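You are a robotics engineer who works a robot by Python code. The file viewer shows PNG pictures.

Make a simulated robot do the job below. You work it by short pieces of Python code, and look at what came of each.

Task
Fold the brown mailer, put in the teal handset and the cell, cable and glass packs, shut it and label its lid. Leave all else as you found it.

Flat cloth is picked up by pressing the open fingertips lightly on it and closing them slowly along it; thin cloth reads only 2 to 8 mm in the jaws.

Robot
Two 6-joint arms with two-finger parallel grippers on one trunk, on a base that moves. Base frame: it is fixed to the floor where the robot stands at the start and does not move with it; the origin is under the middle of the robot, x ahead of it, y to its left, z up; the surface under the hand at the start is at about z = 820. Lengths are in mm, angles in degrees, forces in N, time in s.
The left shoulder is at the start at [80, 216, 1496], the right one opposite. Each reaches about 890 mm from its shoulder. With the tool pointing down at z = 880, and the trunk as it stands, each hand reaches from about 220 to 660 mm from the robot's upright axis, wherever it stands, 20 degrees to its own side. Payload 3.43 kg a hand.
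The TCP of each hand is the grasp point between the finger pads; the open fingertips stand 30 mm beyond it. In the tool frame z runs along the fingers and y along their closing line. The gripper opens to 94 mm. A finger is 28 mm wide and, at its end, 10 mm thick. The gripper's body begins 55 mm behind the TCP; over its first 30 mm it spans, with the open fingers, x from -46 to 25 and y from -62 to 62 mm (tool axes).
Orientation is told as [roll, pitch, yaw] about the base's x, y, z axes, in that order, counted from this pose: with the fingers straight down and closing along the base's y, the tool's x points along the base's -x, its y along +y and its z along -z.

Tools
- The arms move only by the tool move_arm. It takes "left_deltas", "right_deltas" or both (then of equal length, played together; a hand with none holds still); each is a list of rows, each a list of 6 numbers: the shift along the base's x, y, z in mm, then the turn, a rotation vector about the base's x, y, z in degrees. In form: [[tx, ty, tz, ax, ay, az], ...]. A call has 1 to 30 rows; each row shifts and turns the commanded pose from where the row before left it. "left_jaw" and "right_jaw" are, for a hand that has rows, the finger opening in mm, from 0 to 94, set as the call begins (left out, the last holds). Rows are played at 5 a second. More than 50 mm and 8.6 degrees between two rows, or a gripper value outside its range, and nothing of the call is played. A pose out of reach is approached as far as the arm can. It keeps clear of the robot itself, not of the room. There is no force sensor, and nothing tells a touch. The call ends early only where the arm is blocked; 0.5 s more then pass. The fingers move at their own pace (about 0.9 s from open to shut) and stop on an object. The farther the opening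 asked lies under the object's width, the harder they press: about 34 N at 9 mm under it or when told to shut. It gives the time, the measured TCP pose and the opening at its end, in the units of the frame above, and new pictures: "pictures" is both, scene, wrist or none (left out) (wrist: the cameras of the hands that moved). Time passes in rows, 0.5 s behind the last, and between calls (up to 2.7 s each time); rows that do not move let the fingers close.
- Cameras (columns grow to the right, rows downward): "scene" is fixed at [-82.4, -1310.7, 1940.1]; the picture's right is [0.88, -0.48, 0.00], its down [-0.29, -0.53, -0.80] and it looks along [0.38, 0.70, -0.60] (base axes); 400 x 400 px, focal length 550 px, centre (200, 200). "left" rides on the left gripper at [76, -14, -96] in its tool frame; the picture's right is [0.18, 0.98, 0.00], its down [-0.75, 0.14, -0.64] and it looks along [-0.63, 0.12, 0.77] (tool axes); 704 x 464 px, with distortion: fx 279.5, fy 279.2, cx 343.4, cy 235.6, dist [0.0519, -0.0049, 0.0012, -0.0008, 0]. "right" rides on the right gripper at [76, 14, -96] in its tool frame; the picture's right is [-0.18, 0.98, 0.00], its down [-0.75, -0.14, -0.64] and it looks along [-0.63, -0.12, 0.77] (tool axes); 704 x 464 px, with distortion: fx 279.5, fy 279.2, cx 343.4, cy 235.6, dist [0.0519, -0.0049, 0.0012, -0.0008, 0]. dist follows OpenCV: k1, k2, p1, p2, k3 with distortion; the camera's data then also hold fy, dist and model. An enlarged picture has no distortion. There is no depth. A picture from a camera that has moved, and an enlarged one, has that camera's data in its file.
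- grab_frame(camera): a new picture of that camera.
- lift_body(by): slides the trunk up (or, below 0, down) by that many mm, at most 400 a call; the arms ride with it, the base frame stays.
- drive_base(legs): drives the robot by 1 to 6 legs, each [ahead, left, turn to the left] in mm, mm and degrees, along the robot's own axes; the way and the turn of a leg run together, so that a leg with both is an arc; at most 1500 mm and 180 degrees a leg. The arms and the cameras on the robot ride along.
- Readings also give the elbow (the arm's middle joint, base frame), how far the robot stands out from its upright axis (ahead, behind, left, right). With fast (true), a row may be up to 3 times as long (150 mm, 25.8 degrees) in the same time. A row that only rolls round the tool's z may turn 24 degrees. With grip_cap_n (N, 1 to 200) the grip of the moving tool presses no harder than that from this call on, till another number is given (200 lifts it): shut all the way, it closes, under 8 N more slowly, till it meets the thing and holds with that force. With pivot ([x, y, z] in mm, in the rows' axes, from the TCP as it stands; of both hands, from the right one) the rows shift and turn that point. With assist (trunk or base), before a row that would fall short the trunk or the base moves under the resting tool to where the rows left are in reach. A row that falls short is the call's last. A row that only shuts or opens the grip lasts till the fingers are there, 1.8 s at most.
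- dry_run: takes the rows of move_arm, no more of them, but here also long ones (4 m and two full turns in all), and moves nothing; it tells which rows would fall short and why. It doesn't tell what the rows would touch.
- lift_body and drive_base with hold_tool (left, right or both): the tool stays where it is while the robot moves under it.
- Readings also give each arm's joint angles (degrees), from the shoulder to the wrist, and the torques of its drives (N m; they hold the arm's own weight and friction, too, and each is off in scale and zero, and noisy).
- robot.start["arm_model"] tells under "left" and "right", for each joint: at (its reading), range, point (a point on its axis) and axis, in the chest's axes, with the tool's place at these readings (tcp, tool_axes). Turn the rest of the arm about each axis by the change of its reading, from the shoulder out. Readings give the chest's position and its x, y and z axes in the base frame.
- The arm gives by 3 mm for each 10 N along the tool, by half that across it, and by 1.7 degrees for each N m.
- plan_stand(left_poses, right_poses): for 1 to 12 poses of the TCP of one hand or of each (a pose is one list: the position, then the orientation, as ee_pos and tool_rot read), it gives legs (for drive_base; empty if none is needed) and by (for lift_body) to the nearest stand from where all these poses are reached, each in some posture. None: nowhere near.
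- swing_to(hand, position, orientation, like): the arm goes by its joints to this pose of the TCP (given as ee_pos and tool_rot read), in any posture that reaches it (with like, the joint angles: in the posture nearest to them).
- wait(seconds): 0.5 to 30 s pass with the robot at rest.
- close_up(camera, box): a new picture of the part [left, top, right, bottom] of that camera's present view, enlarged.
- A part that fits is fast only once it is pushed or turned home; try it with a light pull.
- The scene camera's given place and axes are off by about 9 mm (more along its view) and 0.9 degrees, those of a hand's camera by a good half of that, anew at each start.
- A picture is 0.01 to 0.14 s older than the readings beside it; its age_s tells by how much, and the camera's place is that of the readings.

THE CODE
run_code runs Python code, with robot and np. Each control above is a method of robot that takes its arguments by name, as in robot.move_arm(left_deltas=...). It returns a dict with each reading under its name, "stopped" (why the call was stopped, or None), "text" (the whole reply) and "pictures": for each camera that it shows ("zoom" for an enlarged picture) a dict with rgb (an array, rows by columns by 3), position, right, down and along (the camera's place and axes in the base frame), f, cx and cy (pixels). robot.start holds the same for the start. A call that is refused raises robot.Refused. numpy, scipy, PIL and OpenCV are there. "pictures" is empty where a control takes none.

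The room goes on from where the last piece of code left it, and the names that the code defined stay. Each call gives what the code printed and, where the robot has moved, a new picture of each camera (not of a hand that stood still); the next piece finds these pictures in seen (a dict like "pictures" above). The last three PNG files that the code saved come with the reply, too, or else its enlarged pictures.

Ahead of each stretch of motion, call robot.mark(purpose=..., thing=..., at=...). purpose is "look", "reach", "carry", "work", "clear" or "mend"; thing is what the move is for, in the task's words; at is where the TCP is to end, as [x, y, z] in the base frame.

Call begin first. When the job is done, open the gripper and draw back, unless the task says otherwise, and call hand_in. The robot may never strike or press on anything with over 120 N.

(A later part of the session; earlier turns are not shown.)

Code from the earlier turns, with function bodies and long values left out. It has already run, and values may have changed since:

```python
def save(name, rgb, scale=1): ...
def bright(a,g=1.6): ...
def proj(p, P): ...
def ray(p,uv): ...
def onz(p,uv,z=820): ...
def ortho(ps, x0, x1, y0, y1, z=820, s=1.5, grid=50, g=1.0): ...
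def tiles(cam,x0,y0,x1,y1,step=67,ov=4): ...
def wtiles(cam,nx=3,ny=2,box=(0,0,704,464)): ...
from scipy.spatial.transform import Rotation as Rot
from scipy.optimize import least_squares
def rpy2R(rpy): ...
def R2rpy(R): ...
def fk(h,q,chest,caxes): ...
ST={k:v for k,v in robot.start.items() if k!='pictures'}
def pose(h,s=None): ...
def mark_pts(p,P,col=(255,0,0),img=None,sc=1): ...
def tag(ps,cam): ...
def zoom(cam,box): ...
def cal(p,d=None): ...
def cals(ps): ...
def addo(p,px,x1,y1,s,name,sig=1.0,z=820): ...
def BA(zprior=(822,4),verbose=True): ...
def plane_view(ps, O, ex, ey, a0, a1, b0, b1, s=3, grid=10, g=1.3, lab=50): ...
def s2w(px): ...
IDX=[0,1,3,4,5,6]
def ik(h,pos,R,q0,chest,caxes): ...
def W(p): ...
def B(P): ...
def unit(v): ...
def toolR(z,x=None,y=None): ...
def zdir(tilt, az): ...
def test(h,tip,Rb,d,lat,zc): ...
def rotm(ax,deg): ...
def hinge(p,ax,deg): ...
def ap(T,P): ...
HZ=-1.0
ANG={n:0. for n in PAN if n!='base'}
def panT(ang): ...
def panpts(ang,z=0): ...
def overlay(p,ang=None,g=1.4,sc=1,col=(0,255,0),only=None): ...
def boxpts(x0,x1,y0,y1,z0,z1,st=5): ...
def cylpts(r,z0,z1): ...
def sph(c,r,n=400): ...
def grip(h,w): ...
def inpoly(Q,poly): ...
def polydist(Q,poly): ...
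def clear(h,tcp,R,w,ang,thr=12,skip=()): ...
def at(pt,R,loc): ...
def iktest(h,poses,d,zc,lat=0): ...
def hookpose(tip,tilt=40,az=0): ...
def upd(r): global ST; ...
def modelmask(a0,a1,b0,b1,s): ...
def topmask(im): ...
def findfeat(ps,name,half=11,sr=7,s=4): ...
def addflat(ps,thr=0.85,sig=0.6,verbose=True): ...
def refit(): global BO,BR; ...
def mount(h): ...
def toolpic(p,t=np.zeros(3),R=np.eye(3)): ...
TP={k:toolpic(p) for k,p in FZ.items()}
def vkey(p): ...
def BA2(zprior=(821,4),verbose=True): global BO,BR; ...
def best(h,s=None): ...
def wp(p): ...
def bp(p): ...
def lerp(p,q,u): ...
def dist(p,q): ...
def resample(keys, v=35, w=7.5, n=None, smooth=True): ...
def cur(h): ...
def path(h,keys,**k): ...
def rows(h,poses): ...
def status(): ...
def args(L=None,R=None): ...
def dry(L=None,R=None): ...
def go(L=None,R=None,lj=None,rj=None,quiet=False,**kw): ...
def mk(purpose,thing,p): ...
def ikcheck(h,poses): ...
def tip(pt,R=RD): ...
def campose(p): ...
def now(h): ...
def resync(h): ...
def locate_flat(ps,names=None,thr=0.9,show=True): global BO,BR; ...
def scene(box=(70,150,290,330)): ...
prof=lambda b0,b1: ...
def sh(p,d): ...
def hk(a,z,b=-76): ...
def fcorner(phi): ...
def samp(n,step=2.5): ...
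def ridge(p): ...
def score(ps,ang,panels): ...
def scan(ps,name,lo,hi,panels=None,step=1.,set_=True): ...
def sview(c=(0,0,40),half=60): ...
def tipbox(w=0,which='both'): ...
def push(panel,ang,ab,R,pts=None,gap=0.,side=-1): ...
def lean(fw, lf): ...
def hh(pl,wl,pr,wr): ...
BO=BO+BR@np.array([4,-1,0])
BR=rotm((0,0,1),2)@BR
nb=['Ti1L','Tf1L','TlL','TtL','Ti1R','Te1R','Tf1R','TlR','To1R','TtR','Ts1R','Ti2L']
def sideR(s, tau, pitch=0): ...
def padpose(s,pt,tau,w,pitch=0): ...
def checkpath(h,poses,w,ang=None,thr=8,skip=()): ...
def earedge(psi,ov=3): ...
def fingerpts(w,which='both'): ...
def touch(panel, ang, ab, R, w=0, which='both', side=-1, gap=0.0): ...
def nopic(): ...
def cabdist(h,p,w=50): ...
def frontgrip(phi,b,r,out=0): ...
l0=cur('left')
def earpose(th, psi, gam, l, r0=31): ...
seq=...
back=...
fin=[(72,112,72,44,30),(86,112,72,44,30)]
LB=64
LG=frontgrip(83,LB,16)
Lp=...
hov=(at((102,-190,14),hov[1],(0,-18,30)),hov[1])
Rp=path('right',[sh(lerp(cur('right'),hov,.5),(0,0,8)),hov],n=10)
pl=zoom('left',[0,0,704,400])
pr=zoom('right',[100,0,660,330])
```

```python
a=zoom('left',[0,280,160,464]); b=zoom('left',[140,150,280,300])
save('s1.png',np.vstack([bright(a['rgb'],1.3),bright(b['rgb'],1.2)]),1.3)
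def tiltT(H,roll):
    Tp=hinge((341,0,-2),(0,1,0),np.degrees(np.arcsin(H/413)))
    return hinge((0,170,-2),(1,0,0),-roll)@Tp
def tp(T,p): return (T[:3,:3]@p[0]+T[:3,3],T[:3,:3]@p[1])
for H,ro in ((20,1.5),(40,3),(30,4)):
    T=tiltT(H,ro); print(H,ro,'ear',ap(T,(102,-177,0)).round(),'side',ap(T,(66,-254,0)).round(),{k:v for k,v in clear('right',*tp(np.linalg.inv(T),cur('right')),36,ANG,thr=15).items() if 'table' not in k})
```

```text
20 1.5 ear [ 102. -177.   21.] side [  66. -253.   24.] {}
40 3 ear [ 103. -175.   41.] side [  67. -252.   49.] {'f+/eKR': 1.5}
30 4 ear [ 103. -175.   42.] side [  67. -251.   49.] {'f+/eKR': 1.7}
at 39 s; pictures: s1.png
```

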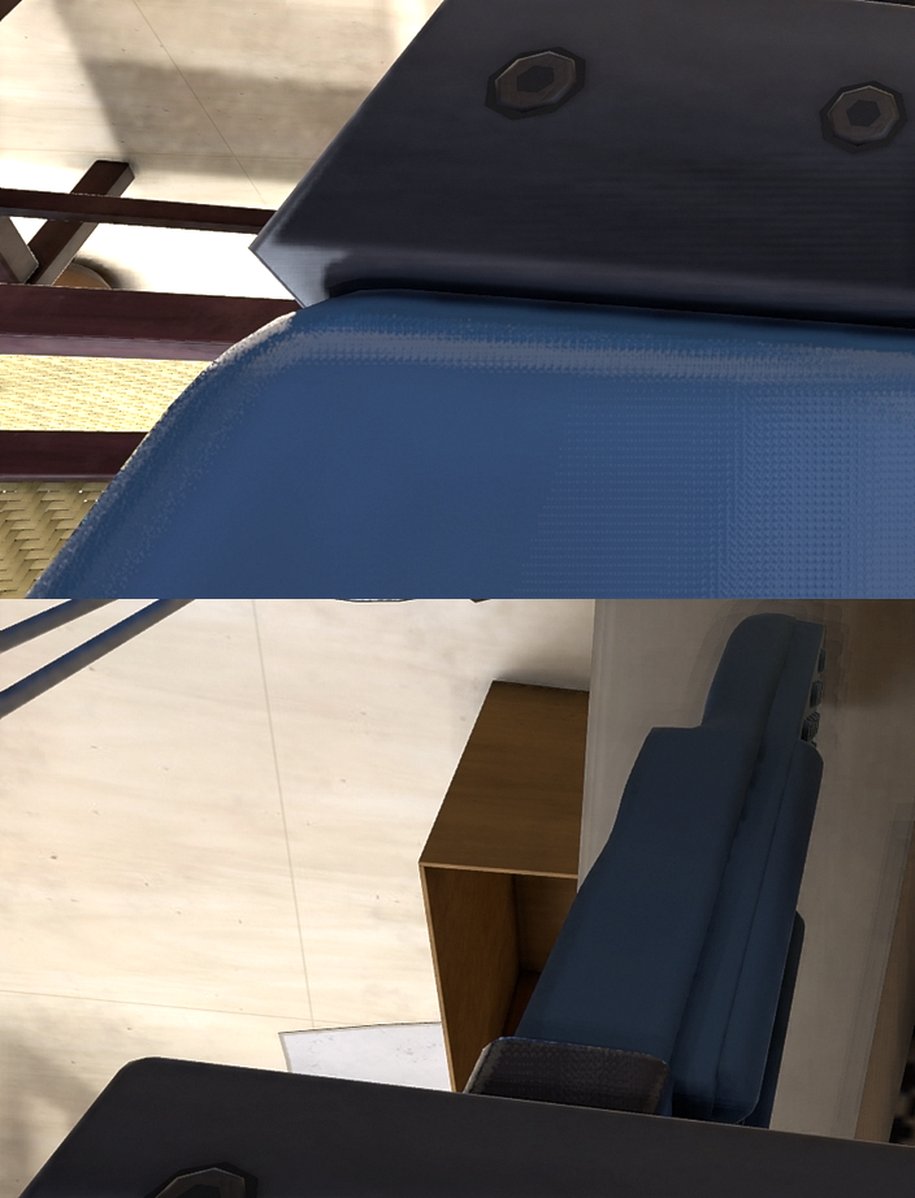

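```python
LG0=sh(cur('left'),(-2,0,0))
def ltilt(H,ro,G):
    T=tiltT(H,ro); p=(ap(T,G[0]-G[1]@np.array([0,0,-45.]))-0,None)
    c=np.array([-71.5,G[0][1],-1.]); Rr=rotm((1,0,0),-ro)
    return (ap(T,c)+Rr@(G[0]-c),Rr@G[1])
Lp=[LG0,LG0,LG0,LG0]+[ltilt(h,r,LG0) for h,r in ((10,.7),(24,1.7),(34,2.4),(36,2.5))]
mk('work','brown mailer: tilt the blank by its front wall',Lp[-1])
go(Lp,None,lj=0); now('left')
pr=zoom('right',[100,0,660,330]); p=sview((60,-150,20),60)
BO0,BR0=BO.copy(),BR.copy()
def withT(T,f):
    global BO,BR
    o,r=BO.copy(),BR.copy(); BO=o+r@T[:3,3]; BR=r@T[:3,:3]
    try: return f()
    finally: BO,BR=o,r
save('s1.png',withT(tiltT(36,2.5),lambda:overlay(pr,sc=2,g=1.3))); save('s2.png',withT(tiltT(36,2.5),lambda:overlay(p,sc=2.2,g=1.5)))
```

```text
left cmd [-77.4  67.7  85.2] err [ 3.8  1.6 -0.2] fk err [3.5 1.1 0.2] rot [ 0.  -0.2  0.2] jaw 7.0 q [-37. -12. 115.  -3. -96. -46.] tq [-0.52  6.45  6.59 -0.08  0.19 -0.02]
right cmd [  99.5 -204.    46. ] err [ 0.   1.2 -0.3] fk err [ 0.9  0.7 -0.2] rot [-0.4  0.2  0.1] jaw 36.2 q [ 19.  26.  44.  51. -91. -26.] tq [-0.13 15.05  5.36  0.73 -0.41 -0.05]
t 41.3 chest [-14.7, -194.0, 1440.3] stopped None
left now [-74.6  70.5  85.4] err [2.9 2.8 0.2] rot [0.1  0.01 0.14]
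at 41 s; pictures: scene, left, s1.png, s2.png
```

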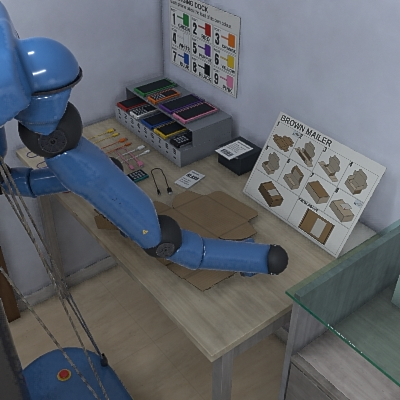

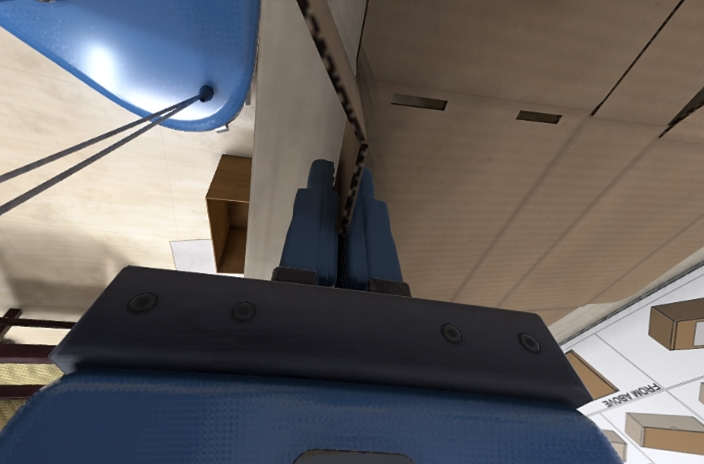

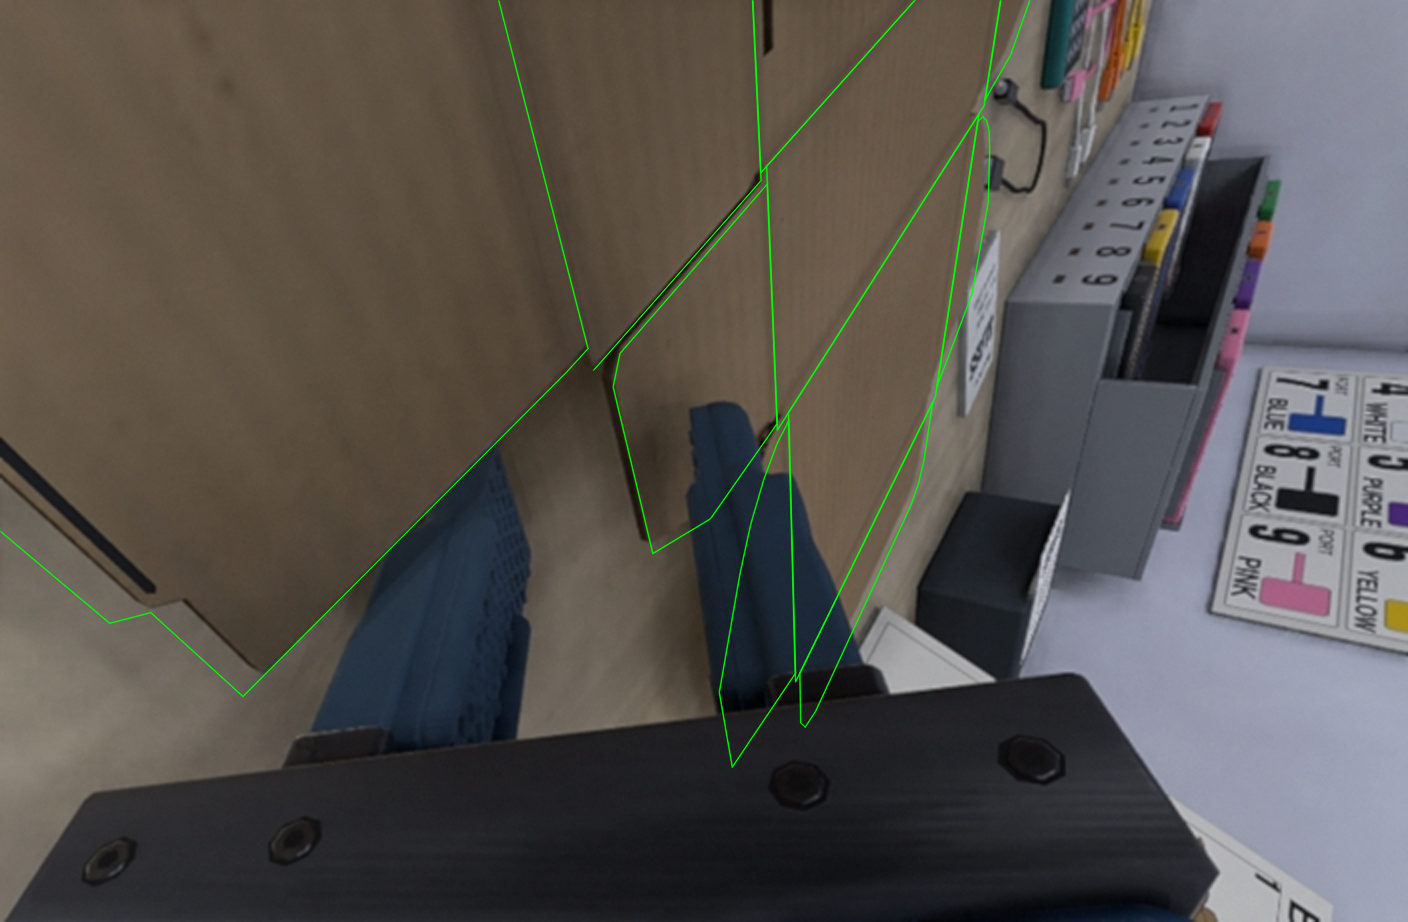

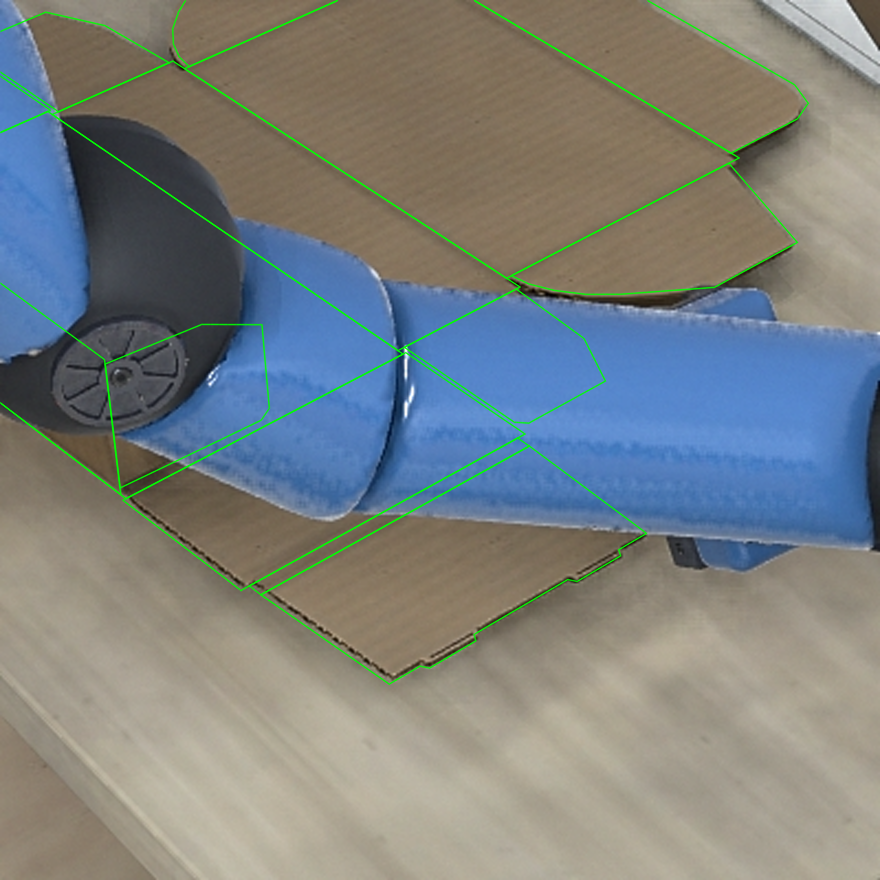

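```python
a=zoom('left',[270,110,420,300]); save('s1.png',bright(a['rgb'],2.0),2)
print(ST['text'])
```

```text
t: 41.3
left_ee_pos: [306.4, -110.7, 907.6]
left_tool_rot: [7.2, -2.5, -75.3]
left_gripper_width: 7.0
left_joint angles: [-36.7, -12.3, 0.0, 114.8, -3.3, -95.7, -45.6]
left_joint torques: [-0.52, 6.45, -0.14, 6.59, -0.08, 0.19, -0.02]
left_elbow: [5.0, 51.4, 1076.8]
right_ee_pos: [542.1, -330.9, 868.3]
right_tool_rot: [54.6, 0.1, 4.6]
right_gripper_width: 36.2
right_joint angles: [18.6, 26.1, 0.0, 43.7, 51.4, -91.2, -25.9]
right_joint torques: [-0.13, 15.05, 0.9, 5.36, 0.73, -0.41, -0.05]
right_elbow: [278.1, -437.7, 1132.1]
left joints allow a turn about the tool's z of: [120.0, -210.0]
trunk travel left (down, up): [-772.0, 68.0]
robot x, y, heading: [-12.1, -193.3, 6.5]
stands out: [587.0, 363.0, 340.0, 429.0]
chest position: [-14.7, -194.0, 1440.3]
chest axes: [[0.9933, 0.1157, -0.0002], [-0.1157, 0.9933, 0.0], [0.0002, 0.0, 1.0]]
at 41 s; pictures: s1.png
```

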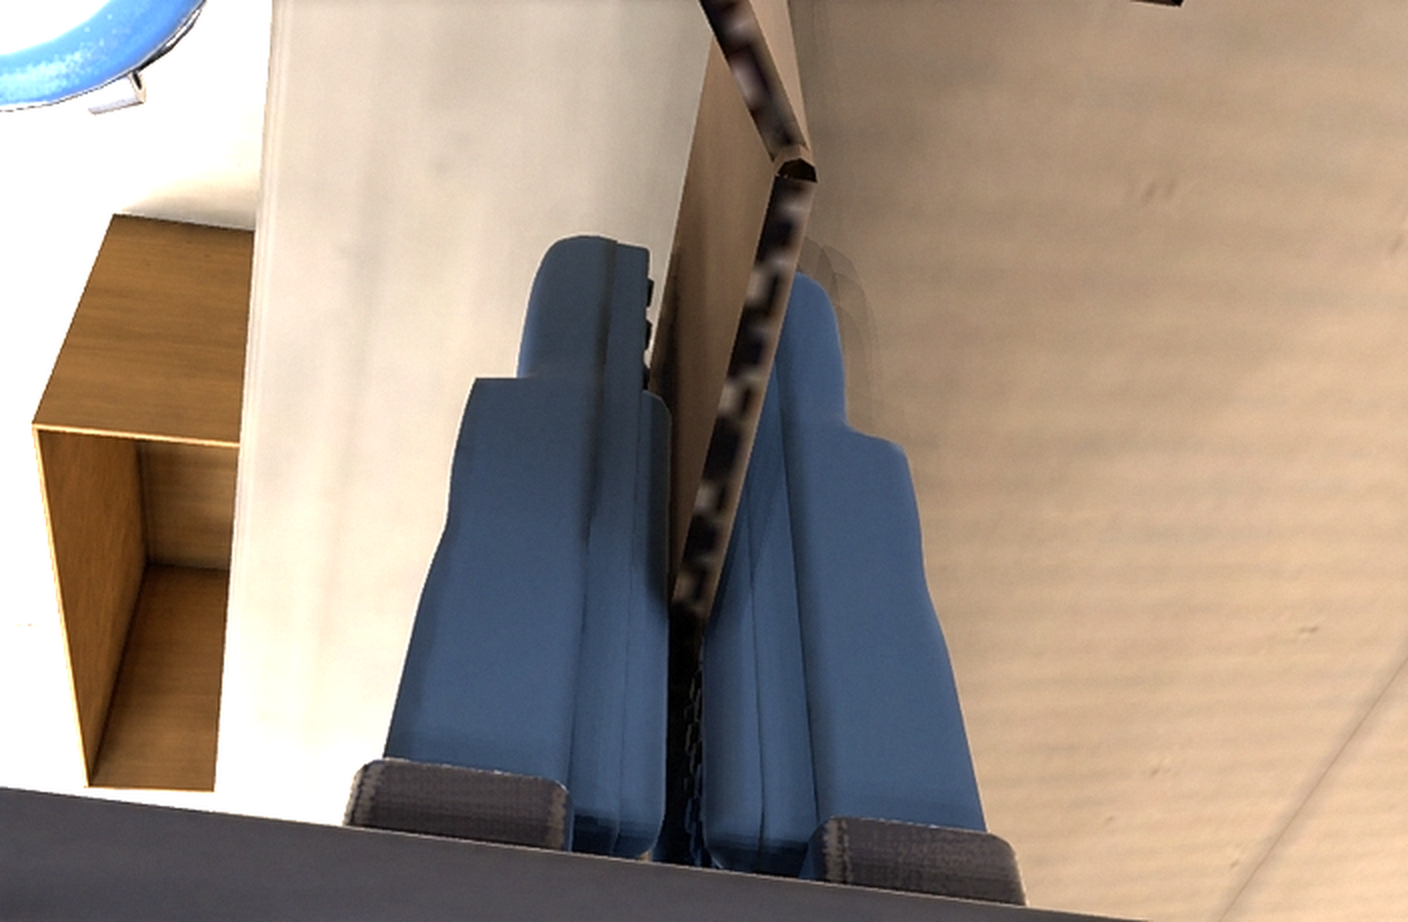

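```python
r0=cur('right')
Rp=[sh(r0,(1,9,1)),sh(r0,(2,19,1)),sh(r0,(2,21,1))]
LG1=sh(LG0,(-1,-1,-2))
Lp=[cur('left')]*3+[ltilt(h,r,LG1) for h,r in ((26,1.8),(12,.8),(3,.2),(0,0))]
mk('reach','brown mailer: right back ear',Rp[-1])
go(Lp,Rp); now('left'); now('right')
pr=zoom('right',[100,0,660,330]); T7=tiles('scene',80,180,280,320)
locate_flat(T7,nb+['Ti2R'])
scan([pr],'eKR',0,50)
save('s1.png',overlay(pr,sc=2,g=1.3))
q=cal(TP[('right',0)]); d=ray(q,(222,238)); t=(-44.5-q['position'][1])/d[1]; print('rib end',q['position']+t*d)
```

```text
left cmd [-80.1  63.   42.7] err [ 4.9  2.9 -0.7] fk err [3.6 2.6 0.1] rot [-0.3  0.1  0.2] jaw 7.0 q [-38. -12. 106.  -5. -90. -44.] tq [-0.25  6.26  5.81 -0.08  0.19 -0.16]
right cmd [ 101.5 -183.    47. ] err [ 1.4  0.2 -1.9] fk err [ 0.9  0.7 -0.5] rot [-0.4  0.2  0.2] jaw 36.3 q [ 16.  24.  47.  52. -90. -23.] tq [-0.04 15.93  5.32  0.97 -0.43 -0.11]
t 42.9 chest [-14.8, -194.0, 1440.3] stopped None
left now [-77.9  67.   42.6] err [ 2.2  4.  -0.1] rot [-0.42  0.16  0.23]
right now [ 102.3 -181.4   46.9] err [ 0.7  1.6 -0.1] rot [-0.28  0.15  0.37]
blank [ 396.59 -157.02   15.07] n 8 rms 0.65 shift [2.1 1.9 0. ] 0.59
eKR [(17.0, 6.12), (30.0, 3.79), (45.0, 3.02)]
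rib end [ 13.52418104 -44.5          2.57749565]
at 43 s; pictures: scene, right, left, s1.png
```

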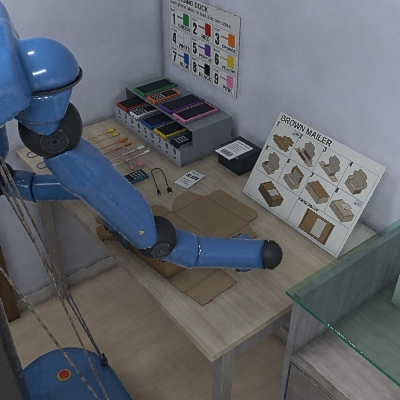

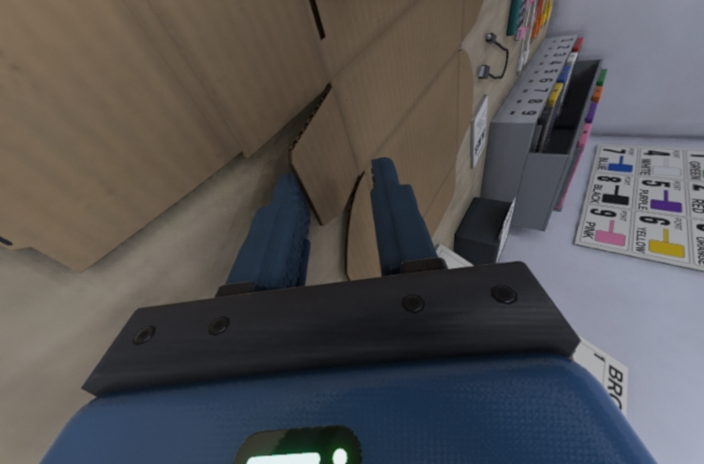

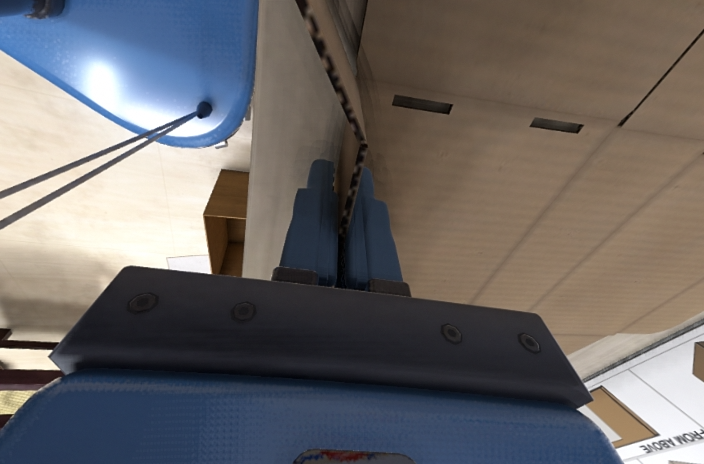

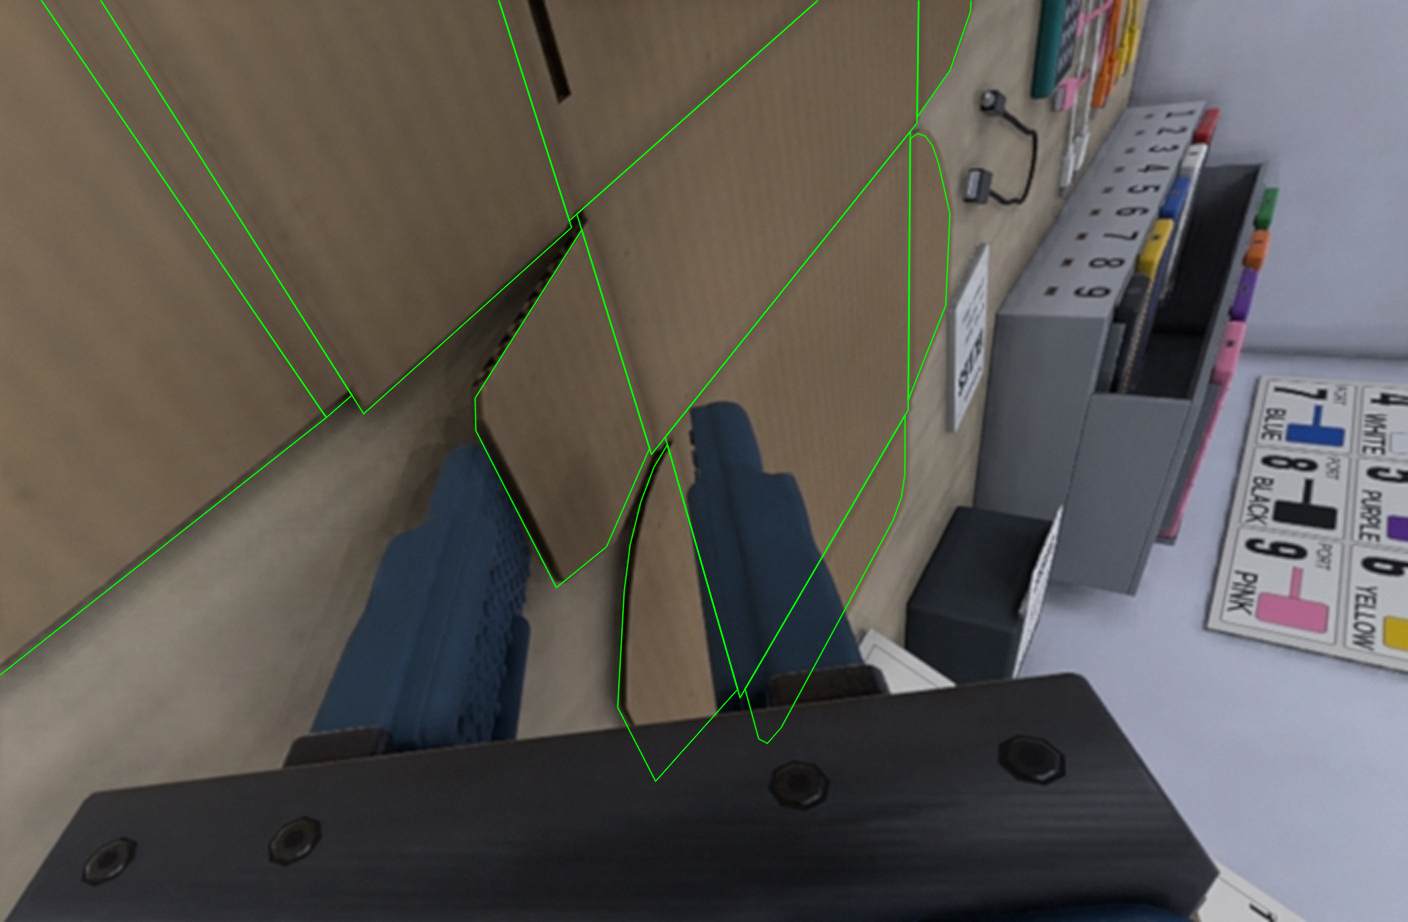

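```python
WS=8.5
def entry(l,psi,tool,gam=-10):
    T=panT({'K':0,'eKR':tool})['eKR']; g=np.radians(gam); R=T[:3,:3]@toolR((-np.sin(g),np.cos(g),0),y=(0,0,1))
    pt=ap(panT({'K':0,'eKR':psi})['eKR'],(103,-110.3-l,-2))
    return at(pt,R,(0,-WS/2,30)),R
seq=[(0,35,-11,44,30),(15,35,-10,44,30),(30,33,-4,44,31),(45,28,7,44,32)]
K=[earpose(*s) for s in seq]
Rp=[entry(56,33,32),entry(50,40,31),entry(48,41,31),entry(38,41,32),K[0]]+resample(K,v=25,w=7.5)
Rp=[sh(p,(-0.8,-0.8,0.7)) for p in Rp]
print([p[0].round() for p in Rp[:5]]); checkpath('right',Rp[:5],WS,skip=('eKR',),thr=10); ikcheck('right',Rp); dry(None,Rp)
mk('work','brown mailer: raise the back wall',Rp[-1])
go(None,Rp,rj=WS); now('right')
ANG.update(K=45.,eKR=28.)
pr=zoom('right',[100,0,660,330]); p=sview((100,-50,70),70)
scan([p],'K',20,60,['lid','tuck','fL','fR']); scan([pr],'eKR',0,50)
save('s1.png',overlay(pr,sc=2,g=1.3)); save('s2.png',overlay(p,sc=2.2,g=1.5))
```

```text
[array([  97., -181.,   49.]), array([  97., -173.,   50.]), array([  97., -171.,   49.]), array([  97., -163.,   43.]), array([  98., -160.,   34.])]
right near: {'f-/table': (6.1, 4)}
right 11 rows; least margin (np.float64(24.8), 0, array([ 17.,  24.,  45.,  56., -90., -31.])) max joint step 8.0 end [ 18.  19.  49.  63. -90. -72.]
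every row is in reach
left cmd [-81.6  61.9  42.7] err [2.7 3.4 0.2] fk err [ 2.3  3.2 -0.1] rot [-0.2  0.4  0.2] jaw 7.0 q [-39. -12. 106.  -5. -90. -44.] tq [-0.3   8.59  6.23 -0.35  1.05 -0.07]
right cmd [  74.8 -164.    43.6] err [ 1.9 -0.2  0.9] fk err [ 1.6 -0.2  0.8] rot [ 0.1  0.5 -1.1] jaw 13.4 q [ 18.  18.  49.  64. -89. -70.] tq [-1.71 11.12  3.88  0.09 -1.21 -0.51]
t 45.5 chest [-14.8, -193.9, 1440.3] stopped None
right now [  77.  -163.6   44.1] err [2.2 0.3 0.5] rot [ 0.22  0.4  -1.  ]
K [(27.0, 23.92), (60.0, 10.41), (41.0, 8.64)]
eKR [(37.0, 5.45), (28.0, 4.18), (20.0, 2.52)]
at 45 s; pictures: scene, right, s1.png, s2.png
```

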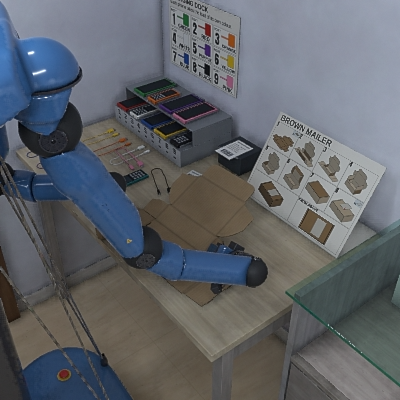

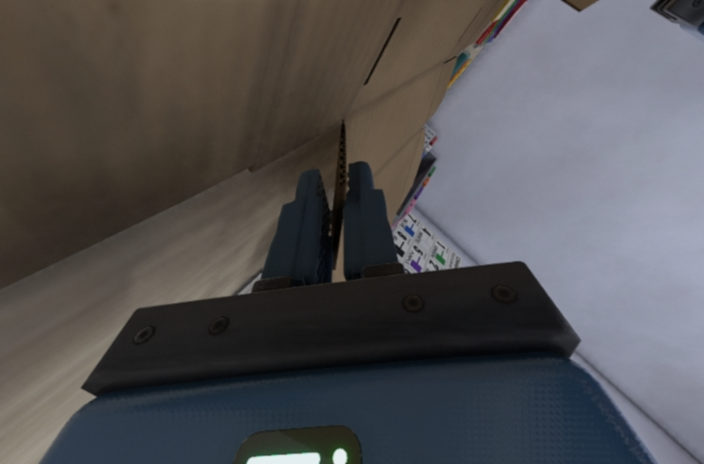

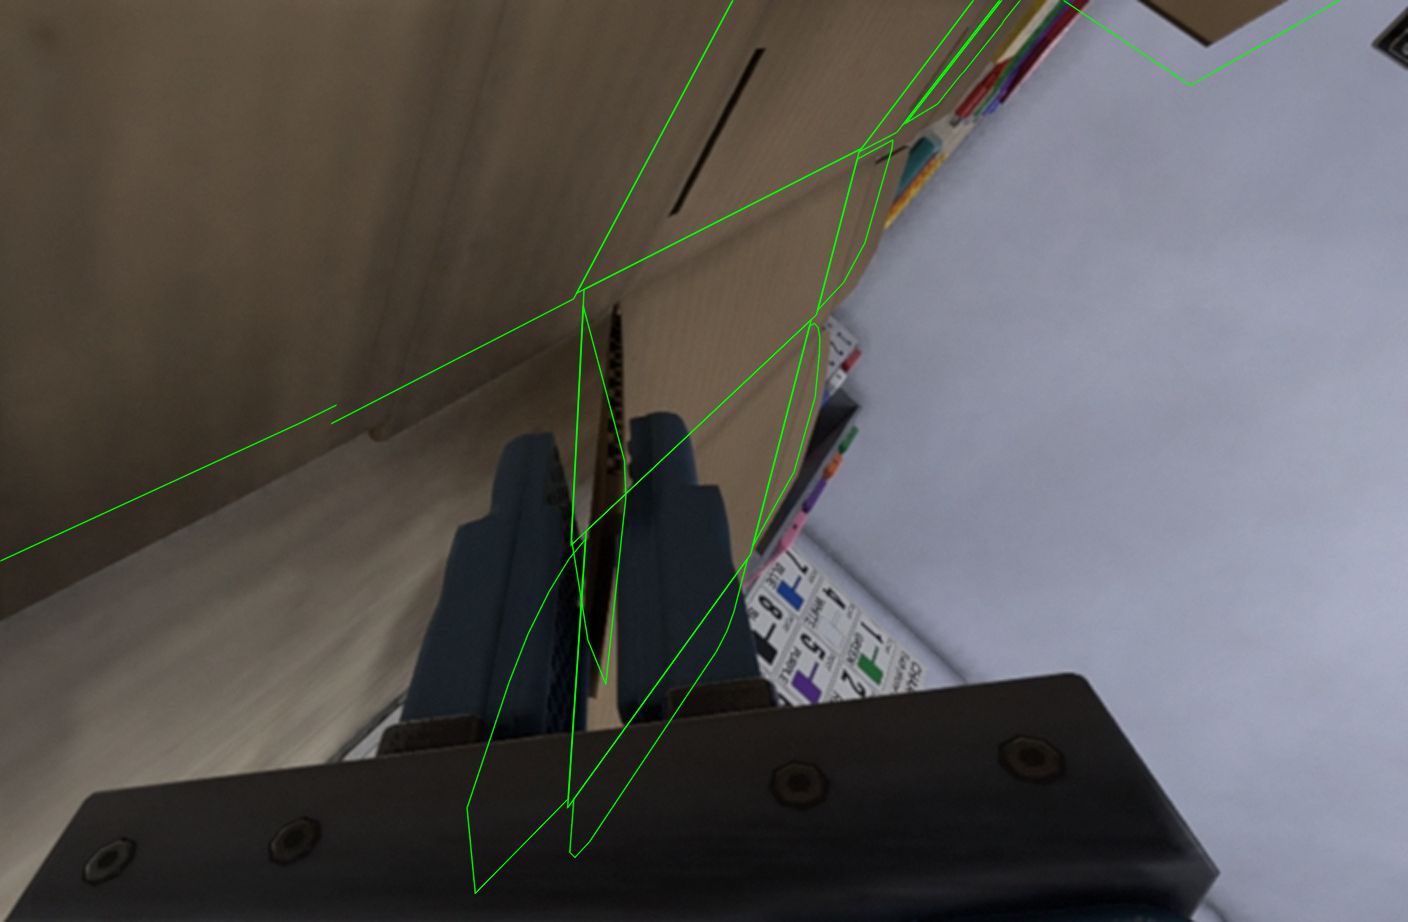

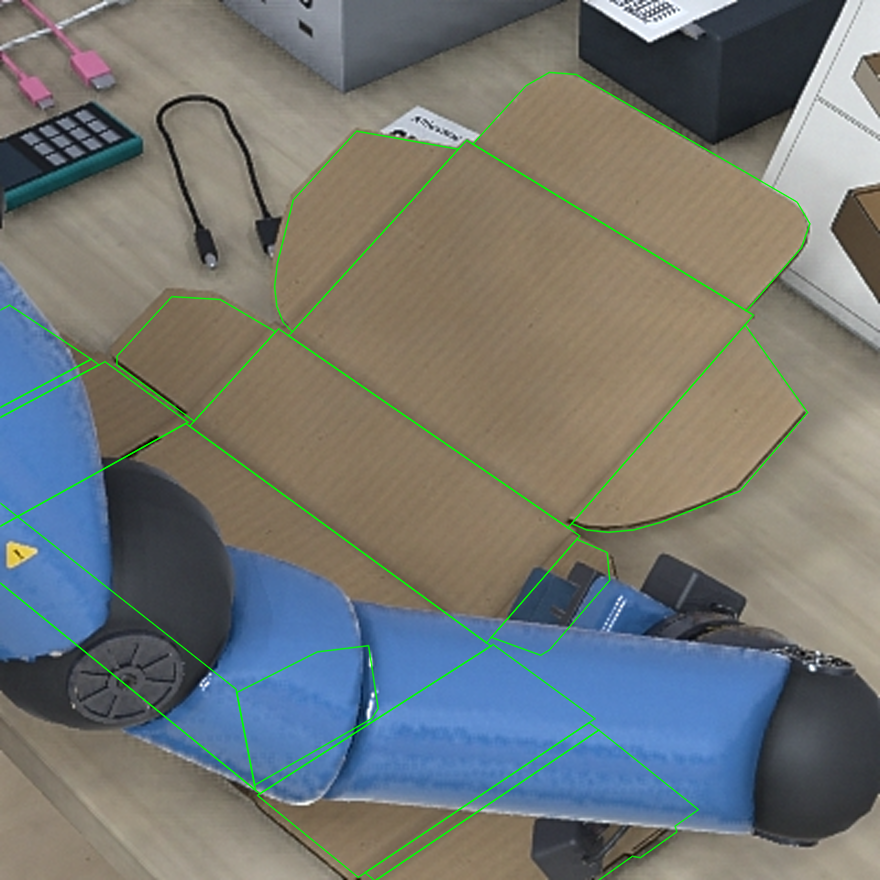

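```python
def poseT(x):
    T=np.eye(4); T[:3,:3]=Rot.from_euler('xyz',x[3:6],degrees=True).as_matrix(); T[:3,3]=x[:3]; return T
def fit(obs,names=(),sig=(5,5,5,3,3,3),asig=30,commit=False,apri={}):
    global BO,BR
    a0=np.array([ANG[n] for n in names],float); sig=np.array(sig,float)
    qs={id(o[0]):cal(o[0]) for o in obs}
    def f(x):
        T=panT({**ANG,**dict(zip(names,x[6:]))}); G=poseT(x); r=[]
        for p,sc,uv,n,ab in obs:
            P=W(ap(G,ap(T[n],(ab[0],ab[1],ab[2] if len(ab)>2 else HZ)))); q=qs[id(p)]
            r+=list((proj(q,P)[0]-((np.array(uv)+.5)/sc-.5))*np.linalg.norm(P-q['position'])/q['f']/1.0)
        return np.concatenate([r,x[:6]/sig,(x[6:]-a0)/np.array([apri.get(n,asig) for n in names])])
    s=least_squares(f,np.concatenate([np.zeros(6),a0]),loss='soft_l1',f_scale=1.5)
    print('pose',s.x[:6].round(1),dict(zip(names,s.x[6:].round(1).tolist())),'res',np.linalg.norm(s.fun[:2*len(obs)].reshape(-1,2),axis=1).round(1))
    ANG.update(dict(zip(names,s.x[6:].tolist())))
    if commit:
        BO=BO+BR@np.array([s.x[0],s.x[1],0]); BR=rotm((0,0,1),s.x[5])@BR
    return poseT(s.x)
ANG['eKR']=28.
obs=[(pr,2,(616,305),'K',(75,-110.3)),(pr,2,(372,438),'oR',(73,-181.5)),(pr,2,(675,214),'base',(52.7,-106.7,0)),(pr,2,(759,49),'base',(23,-106.7,0)),(pr,2,(1206,46),'eFR',(-121.5,-177.5)),
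(p,2.2,(805,411),'fR',(252,-161.3)),(p,2.2,(754,314),'lid',(279.5,-102.3)),(p,2.2,(357,129),'fL',(252,161.3)),(p,2.2,(167,289),'eKL',(121.5,177.5)),(p,2.2,(214,292),'eKL',(135,152)),(p,2.2,(570,520),'lid',(141,-102.3)),(pr,2,(618,465),'eKR',(79,-177.5))]
G=fit(obs,['K','lid','eKR'])
print('rear right corner',ap(G,(71.5,-113,0)).round(1),'rear left',ap(G,(71.5,113,0)).round(1),'front right',ap(G,(-71.5,-113,0)).round(1),'front left',ap(G,(-71.5,113,0)).round(1))
pl=zoom('left',[300,0,704,400])
save('s1.png',withT(G,lambda:overlay(pr,sc=2,g=1.3))); save('s2.png',withT(G,lambda:overlay(pl,sc=2,g=1.3)))
```

```text
pose [-1.2  3.9  1.2 -0.  -2.7 -0.3] {'K': 22.7, 'lid': -0.9, 'eKR': 31.0} res [1.7 2.1 2.3 2.  4.5 0.5 1.4 0.4 0.5 1.1 3.3 5.8]
rear right corner [  69.7 -109.5    4.5] rear left [ 70.8 116.5   4.5] front right [ -73.2 -108.7   -2.2] front left [-72.  117.3  -2.2]
at 45 s; pictures: s1.png, s2.png
```

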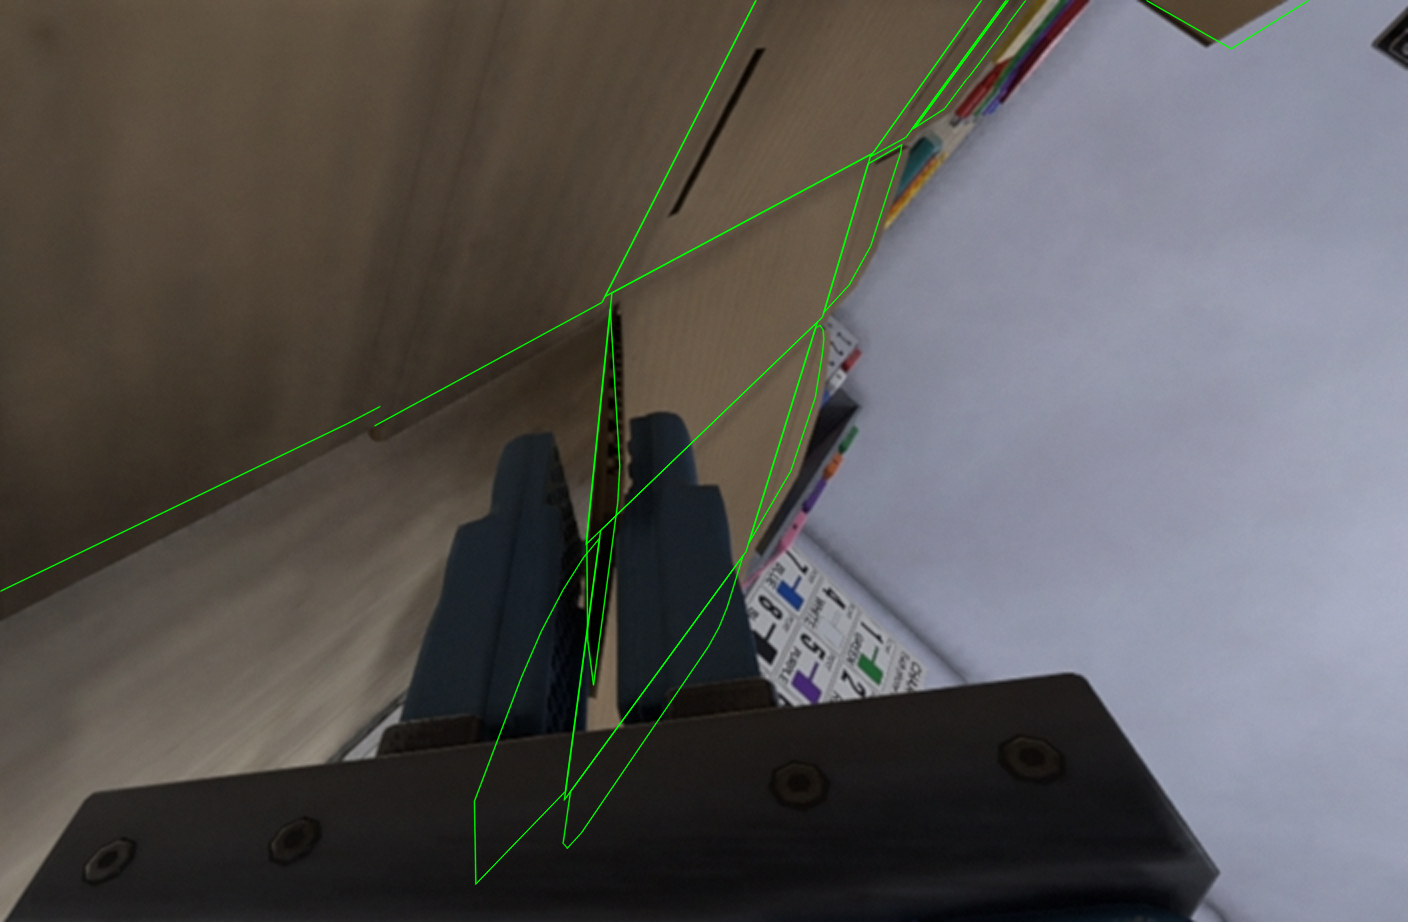

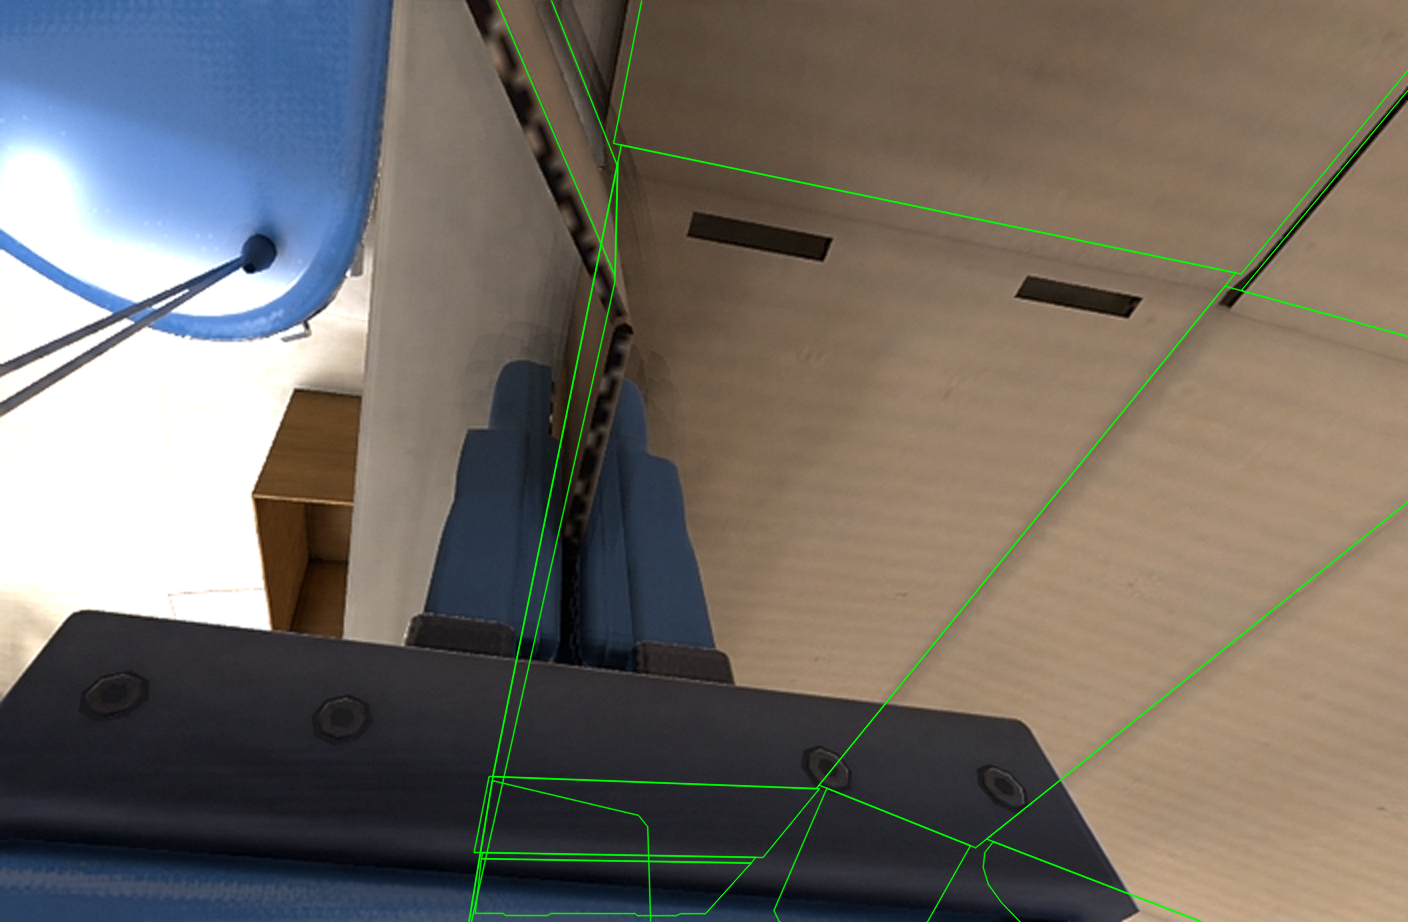

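```python
ANG.update(lid=0.)
seq=[(45,28,7,44,31),(60,21,20,45,33),(75,13,31,46,34),(90,6,39,47,35)]
K=[earpose(*s) for s in seq]
Rp=[K[0]]+resample(K,v=25,w=7.5)
Rp=[sh(p,(-1,-0.5,0.3)) for p in Rp]
checkpath('right',Rp,7,ang={'K':0,'eKR':0},skip=('eKR','K','lid','fR'),thr=14); ikcheck('right',Rp)
mk('work','brown mailer: raise the back wall',Rp[-1])
go(None,Rp,rj=3); now('right')
ANG.update(K=88.,eKR=6.)
pr=zoom('right',[100,0,660,330]); p=sview((60,-20,130),80); pl=zoom('left',[300,0,704,400])
scan([p],'K',70,100,['lid','tuck','fL','fR'])
save('s1.png',overlay(pr,sc=2,g=1.3)); save('s2.png',overlay(p,sc=2.4,g=1.5)); save('s3.png',overlay(pl,sc=1.5,g=1.3))
```

```text
right near: {'f-/oR': (13.3, 2)}
right 8 rows; least margin (np.float64(19.6), 5, array([  16.,   21.,   51.,   51.,  -95., -101.])) max joint step 6.6 end [  15.   17.   59.   48.  -95. -111.]
left cmd [-81.6  61.9  42.7] err [2.8 3.5 2.9] fk err [4.  3.7 2.4] rot [-1.5  0.   0.3] jaw 7.1 q [-38. -12. 107.  -4. -89. -44.] tq [-0.76  3.43  4.31 -0.04 -0.27 -0.73]
right cmd [  64.3 -169.9   44.4] err [-0.4  0.2  1.5] fk err [1.  1.7 1. ] rot [ 0.5  0.1 -0.1] jaw 7.0 q [  15.   17.   59.   49.  -95. -111.] tq [ 0.93 14.3   6.57  0.26  0.19 -0.32]
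t 47.6 chest [-14.9, -192.3, 1440.4] stopped None
right now [  63.4 -169.8   44.5] err [-0.8  0.1  0.1] rot [ 0.61  0.15 -0.09]
K [(85.0, 12.84), (90.0, 11.75), (99.0, 8.26)]
at 48 s; pictures: scene, right, s1.png, s2.png, s3.png
```

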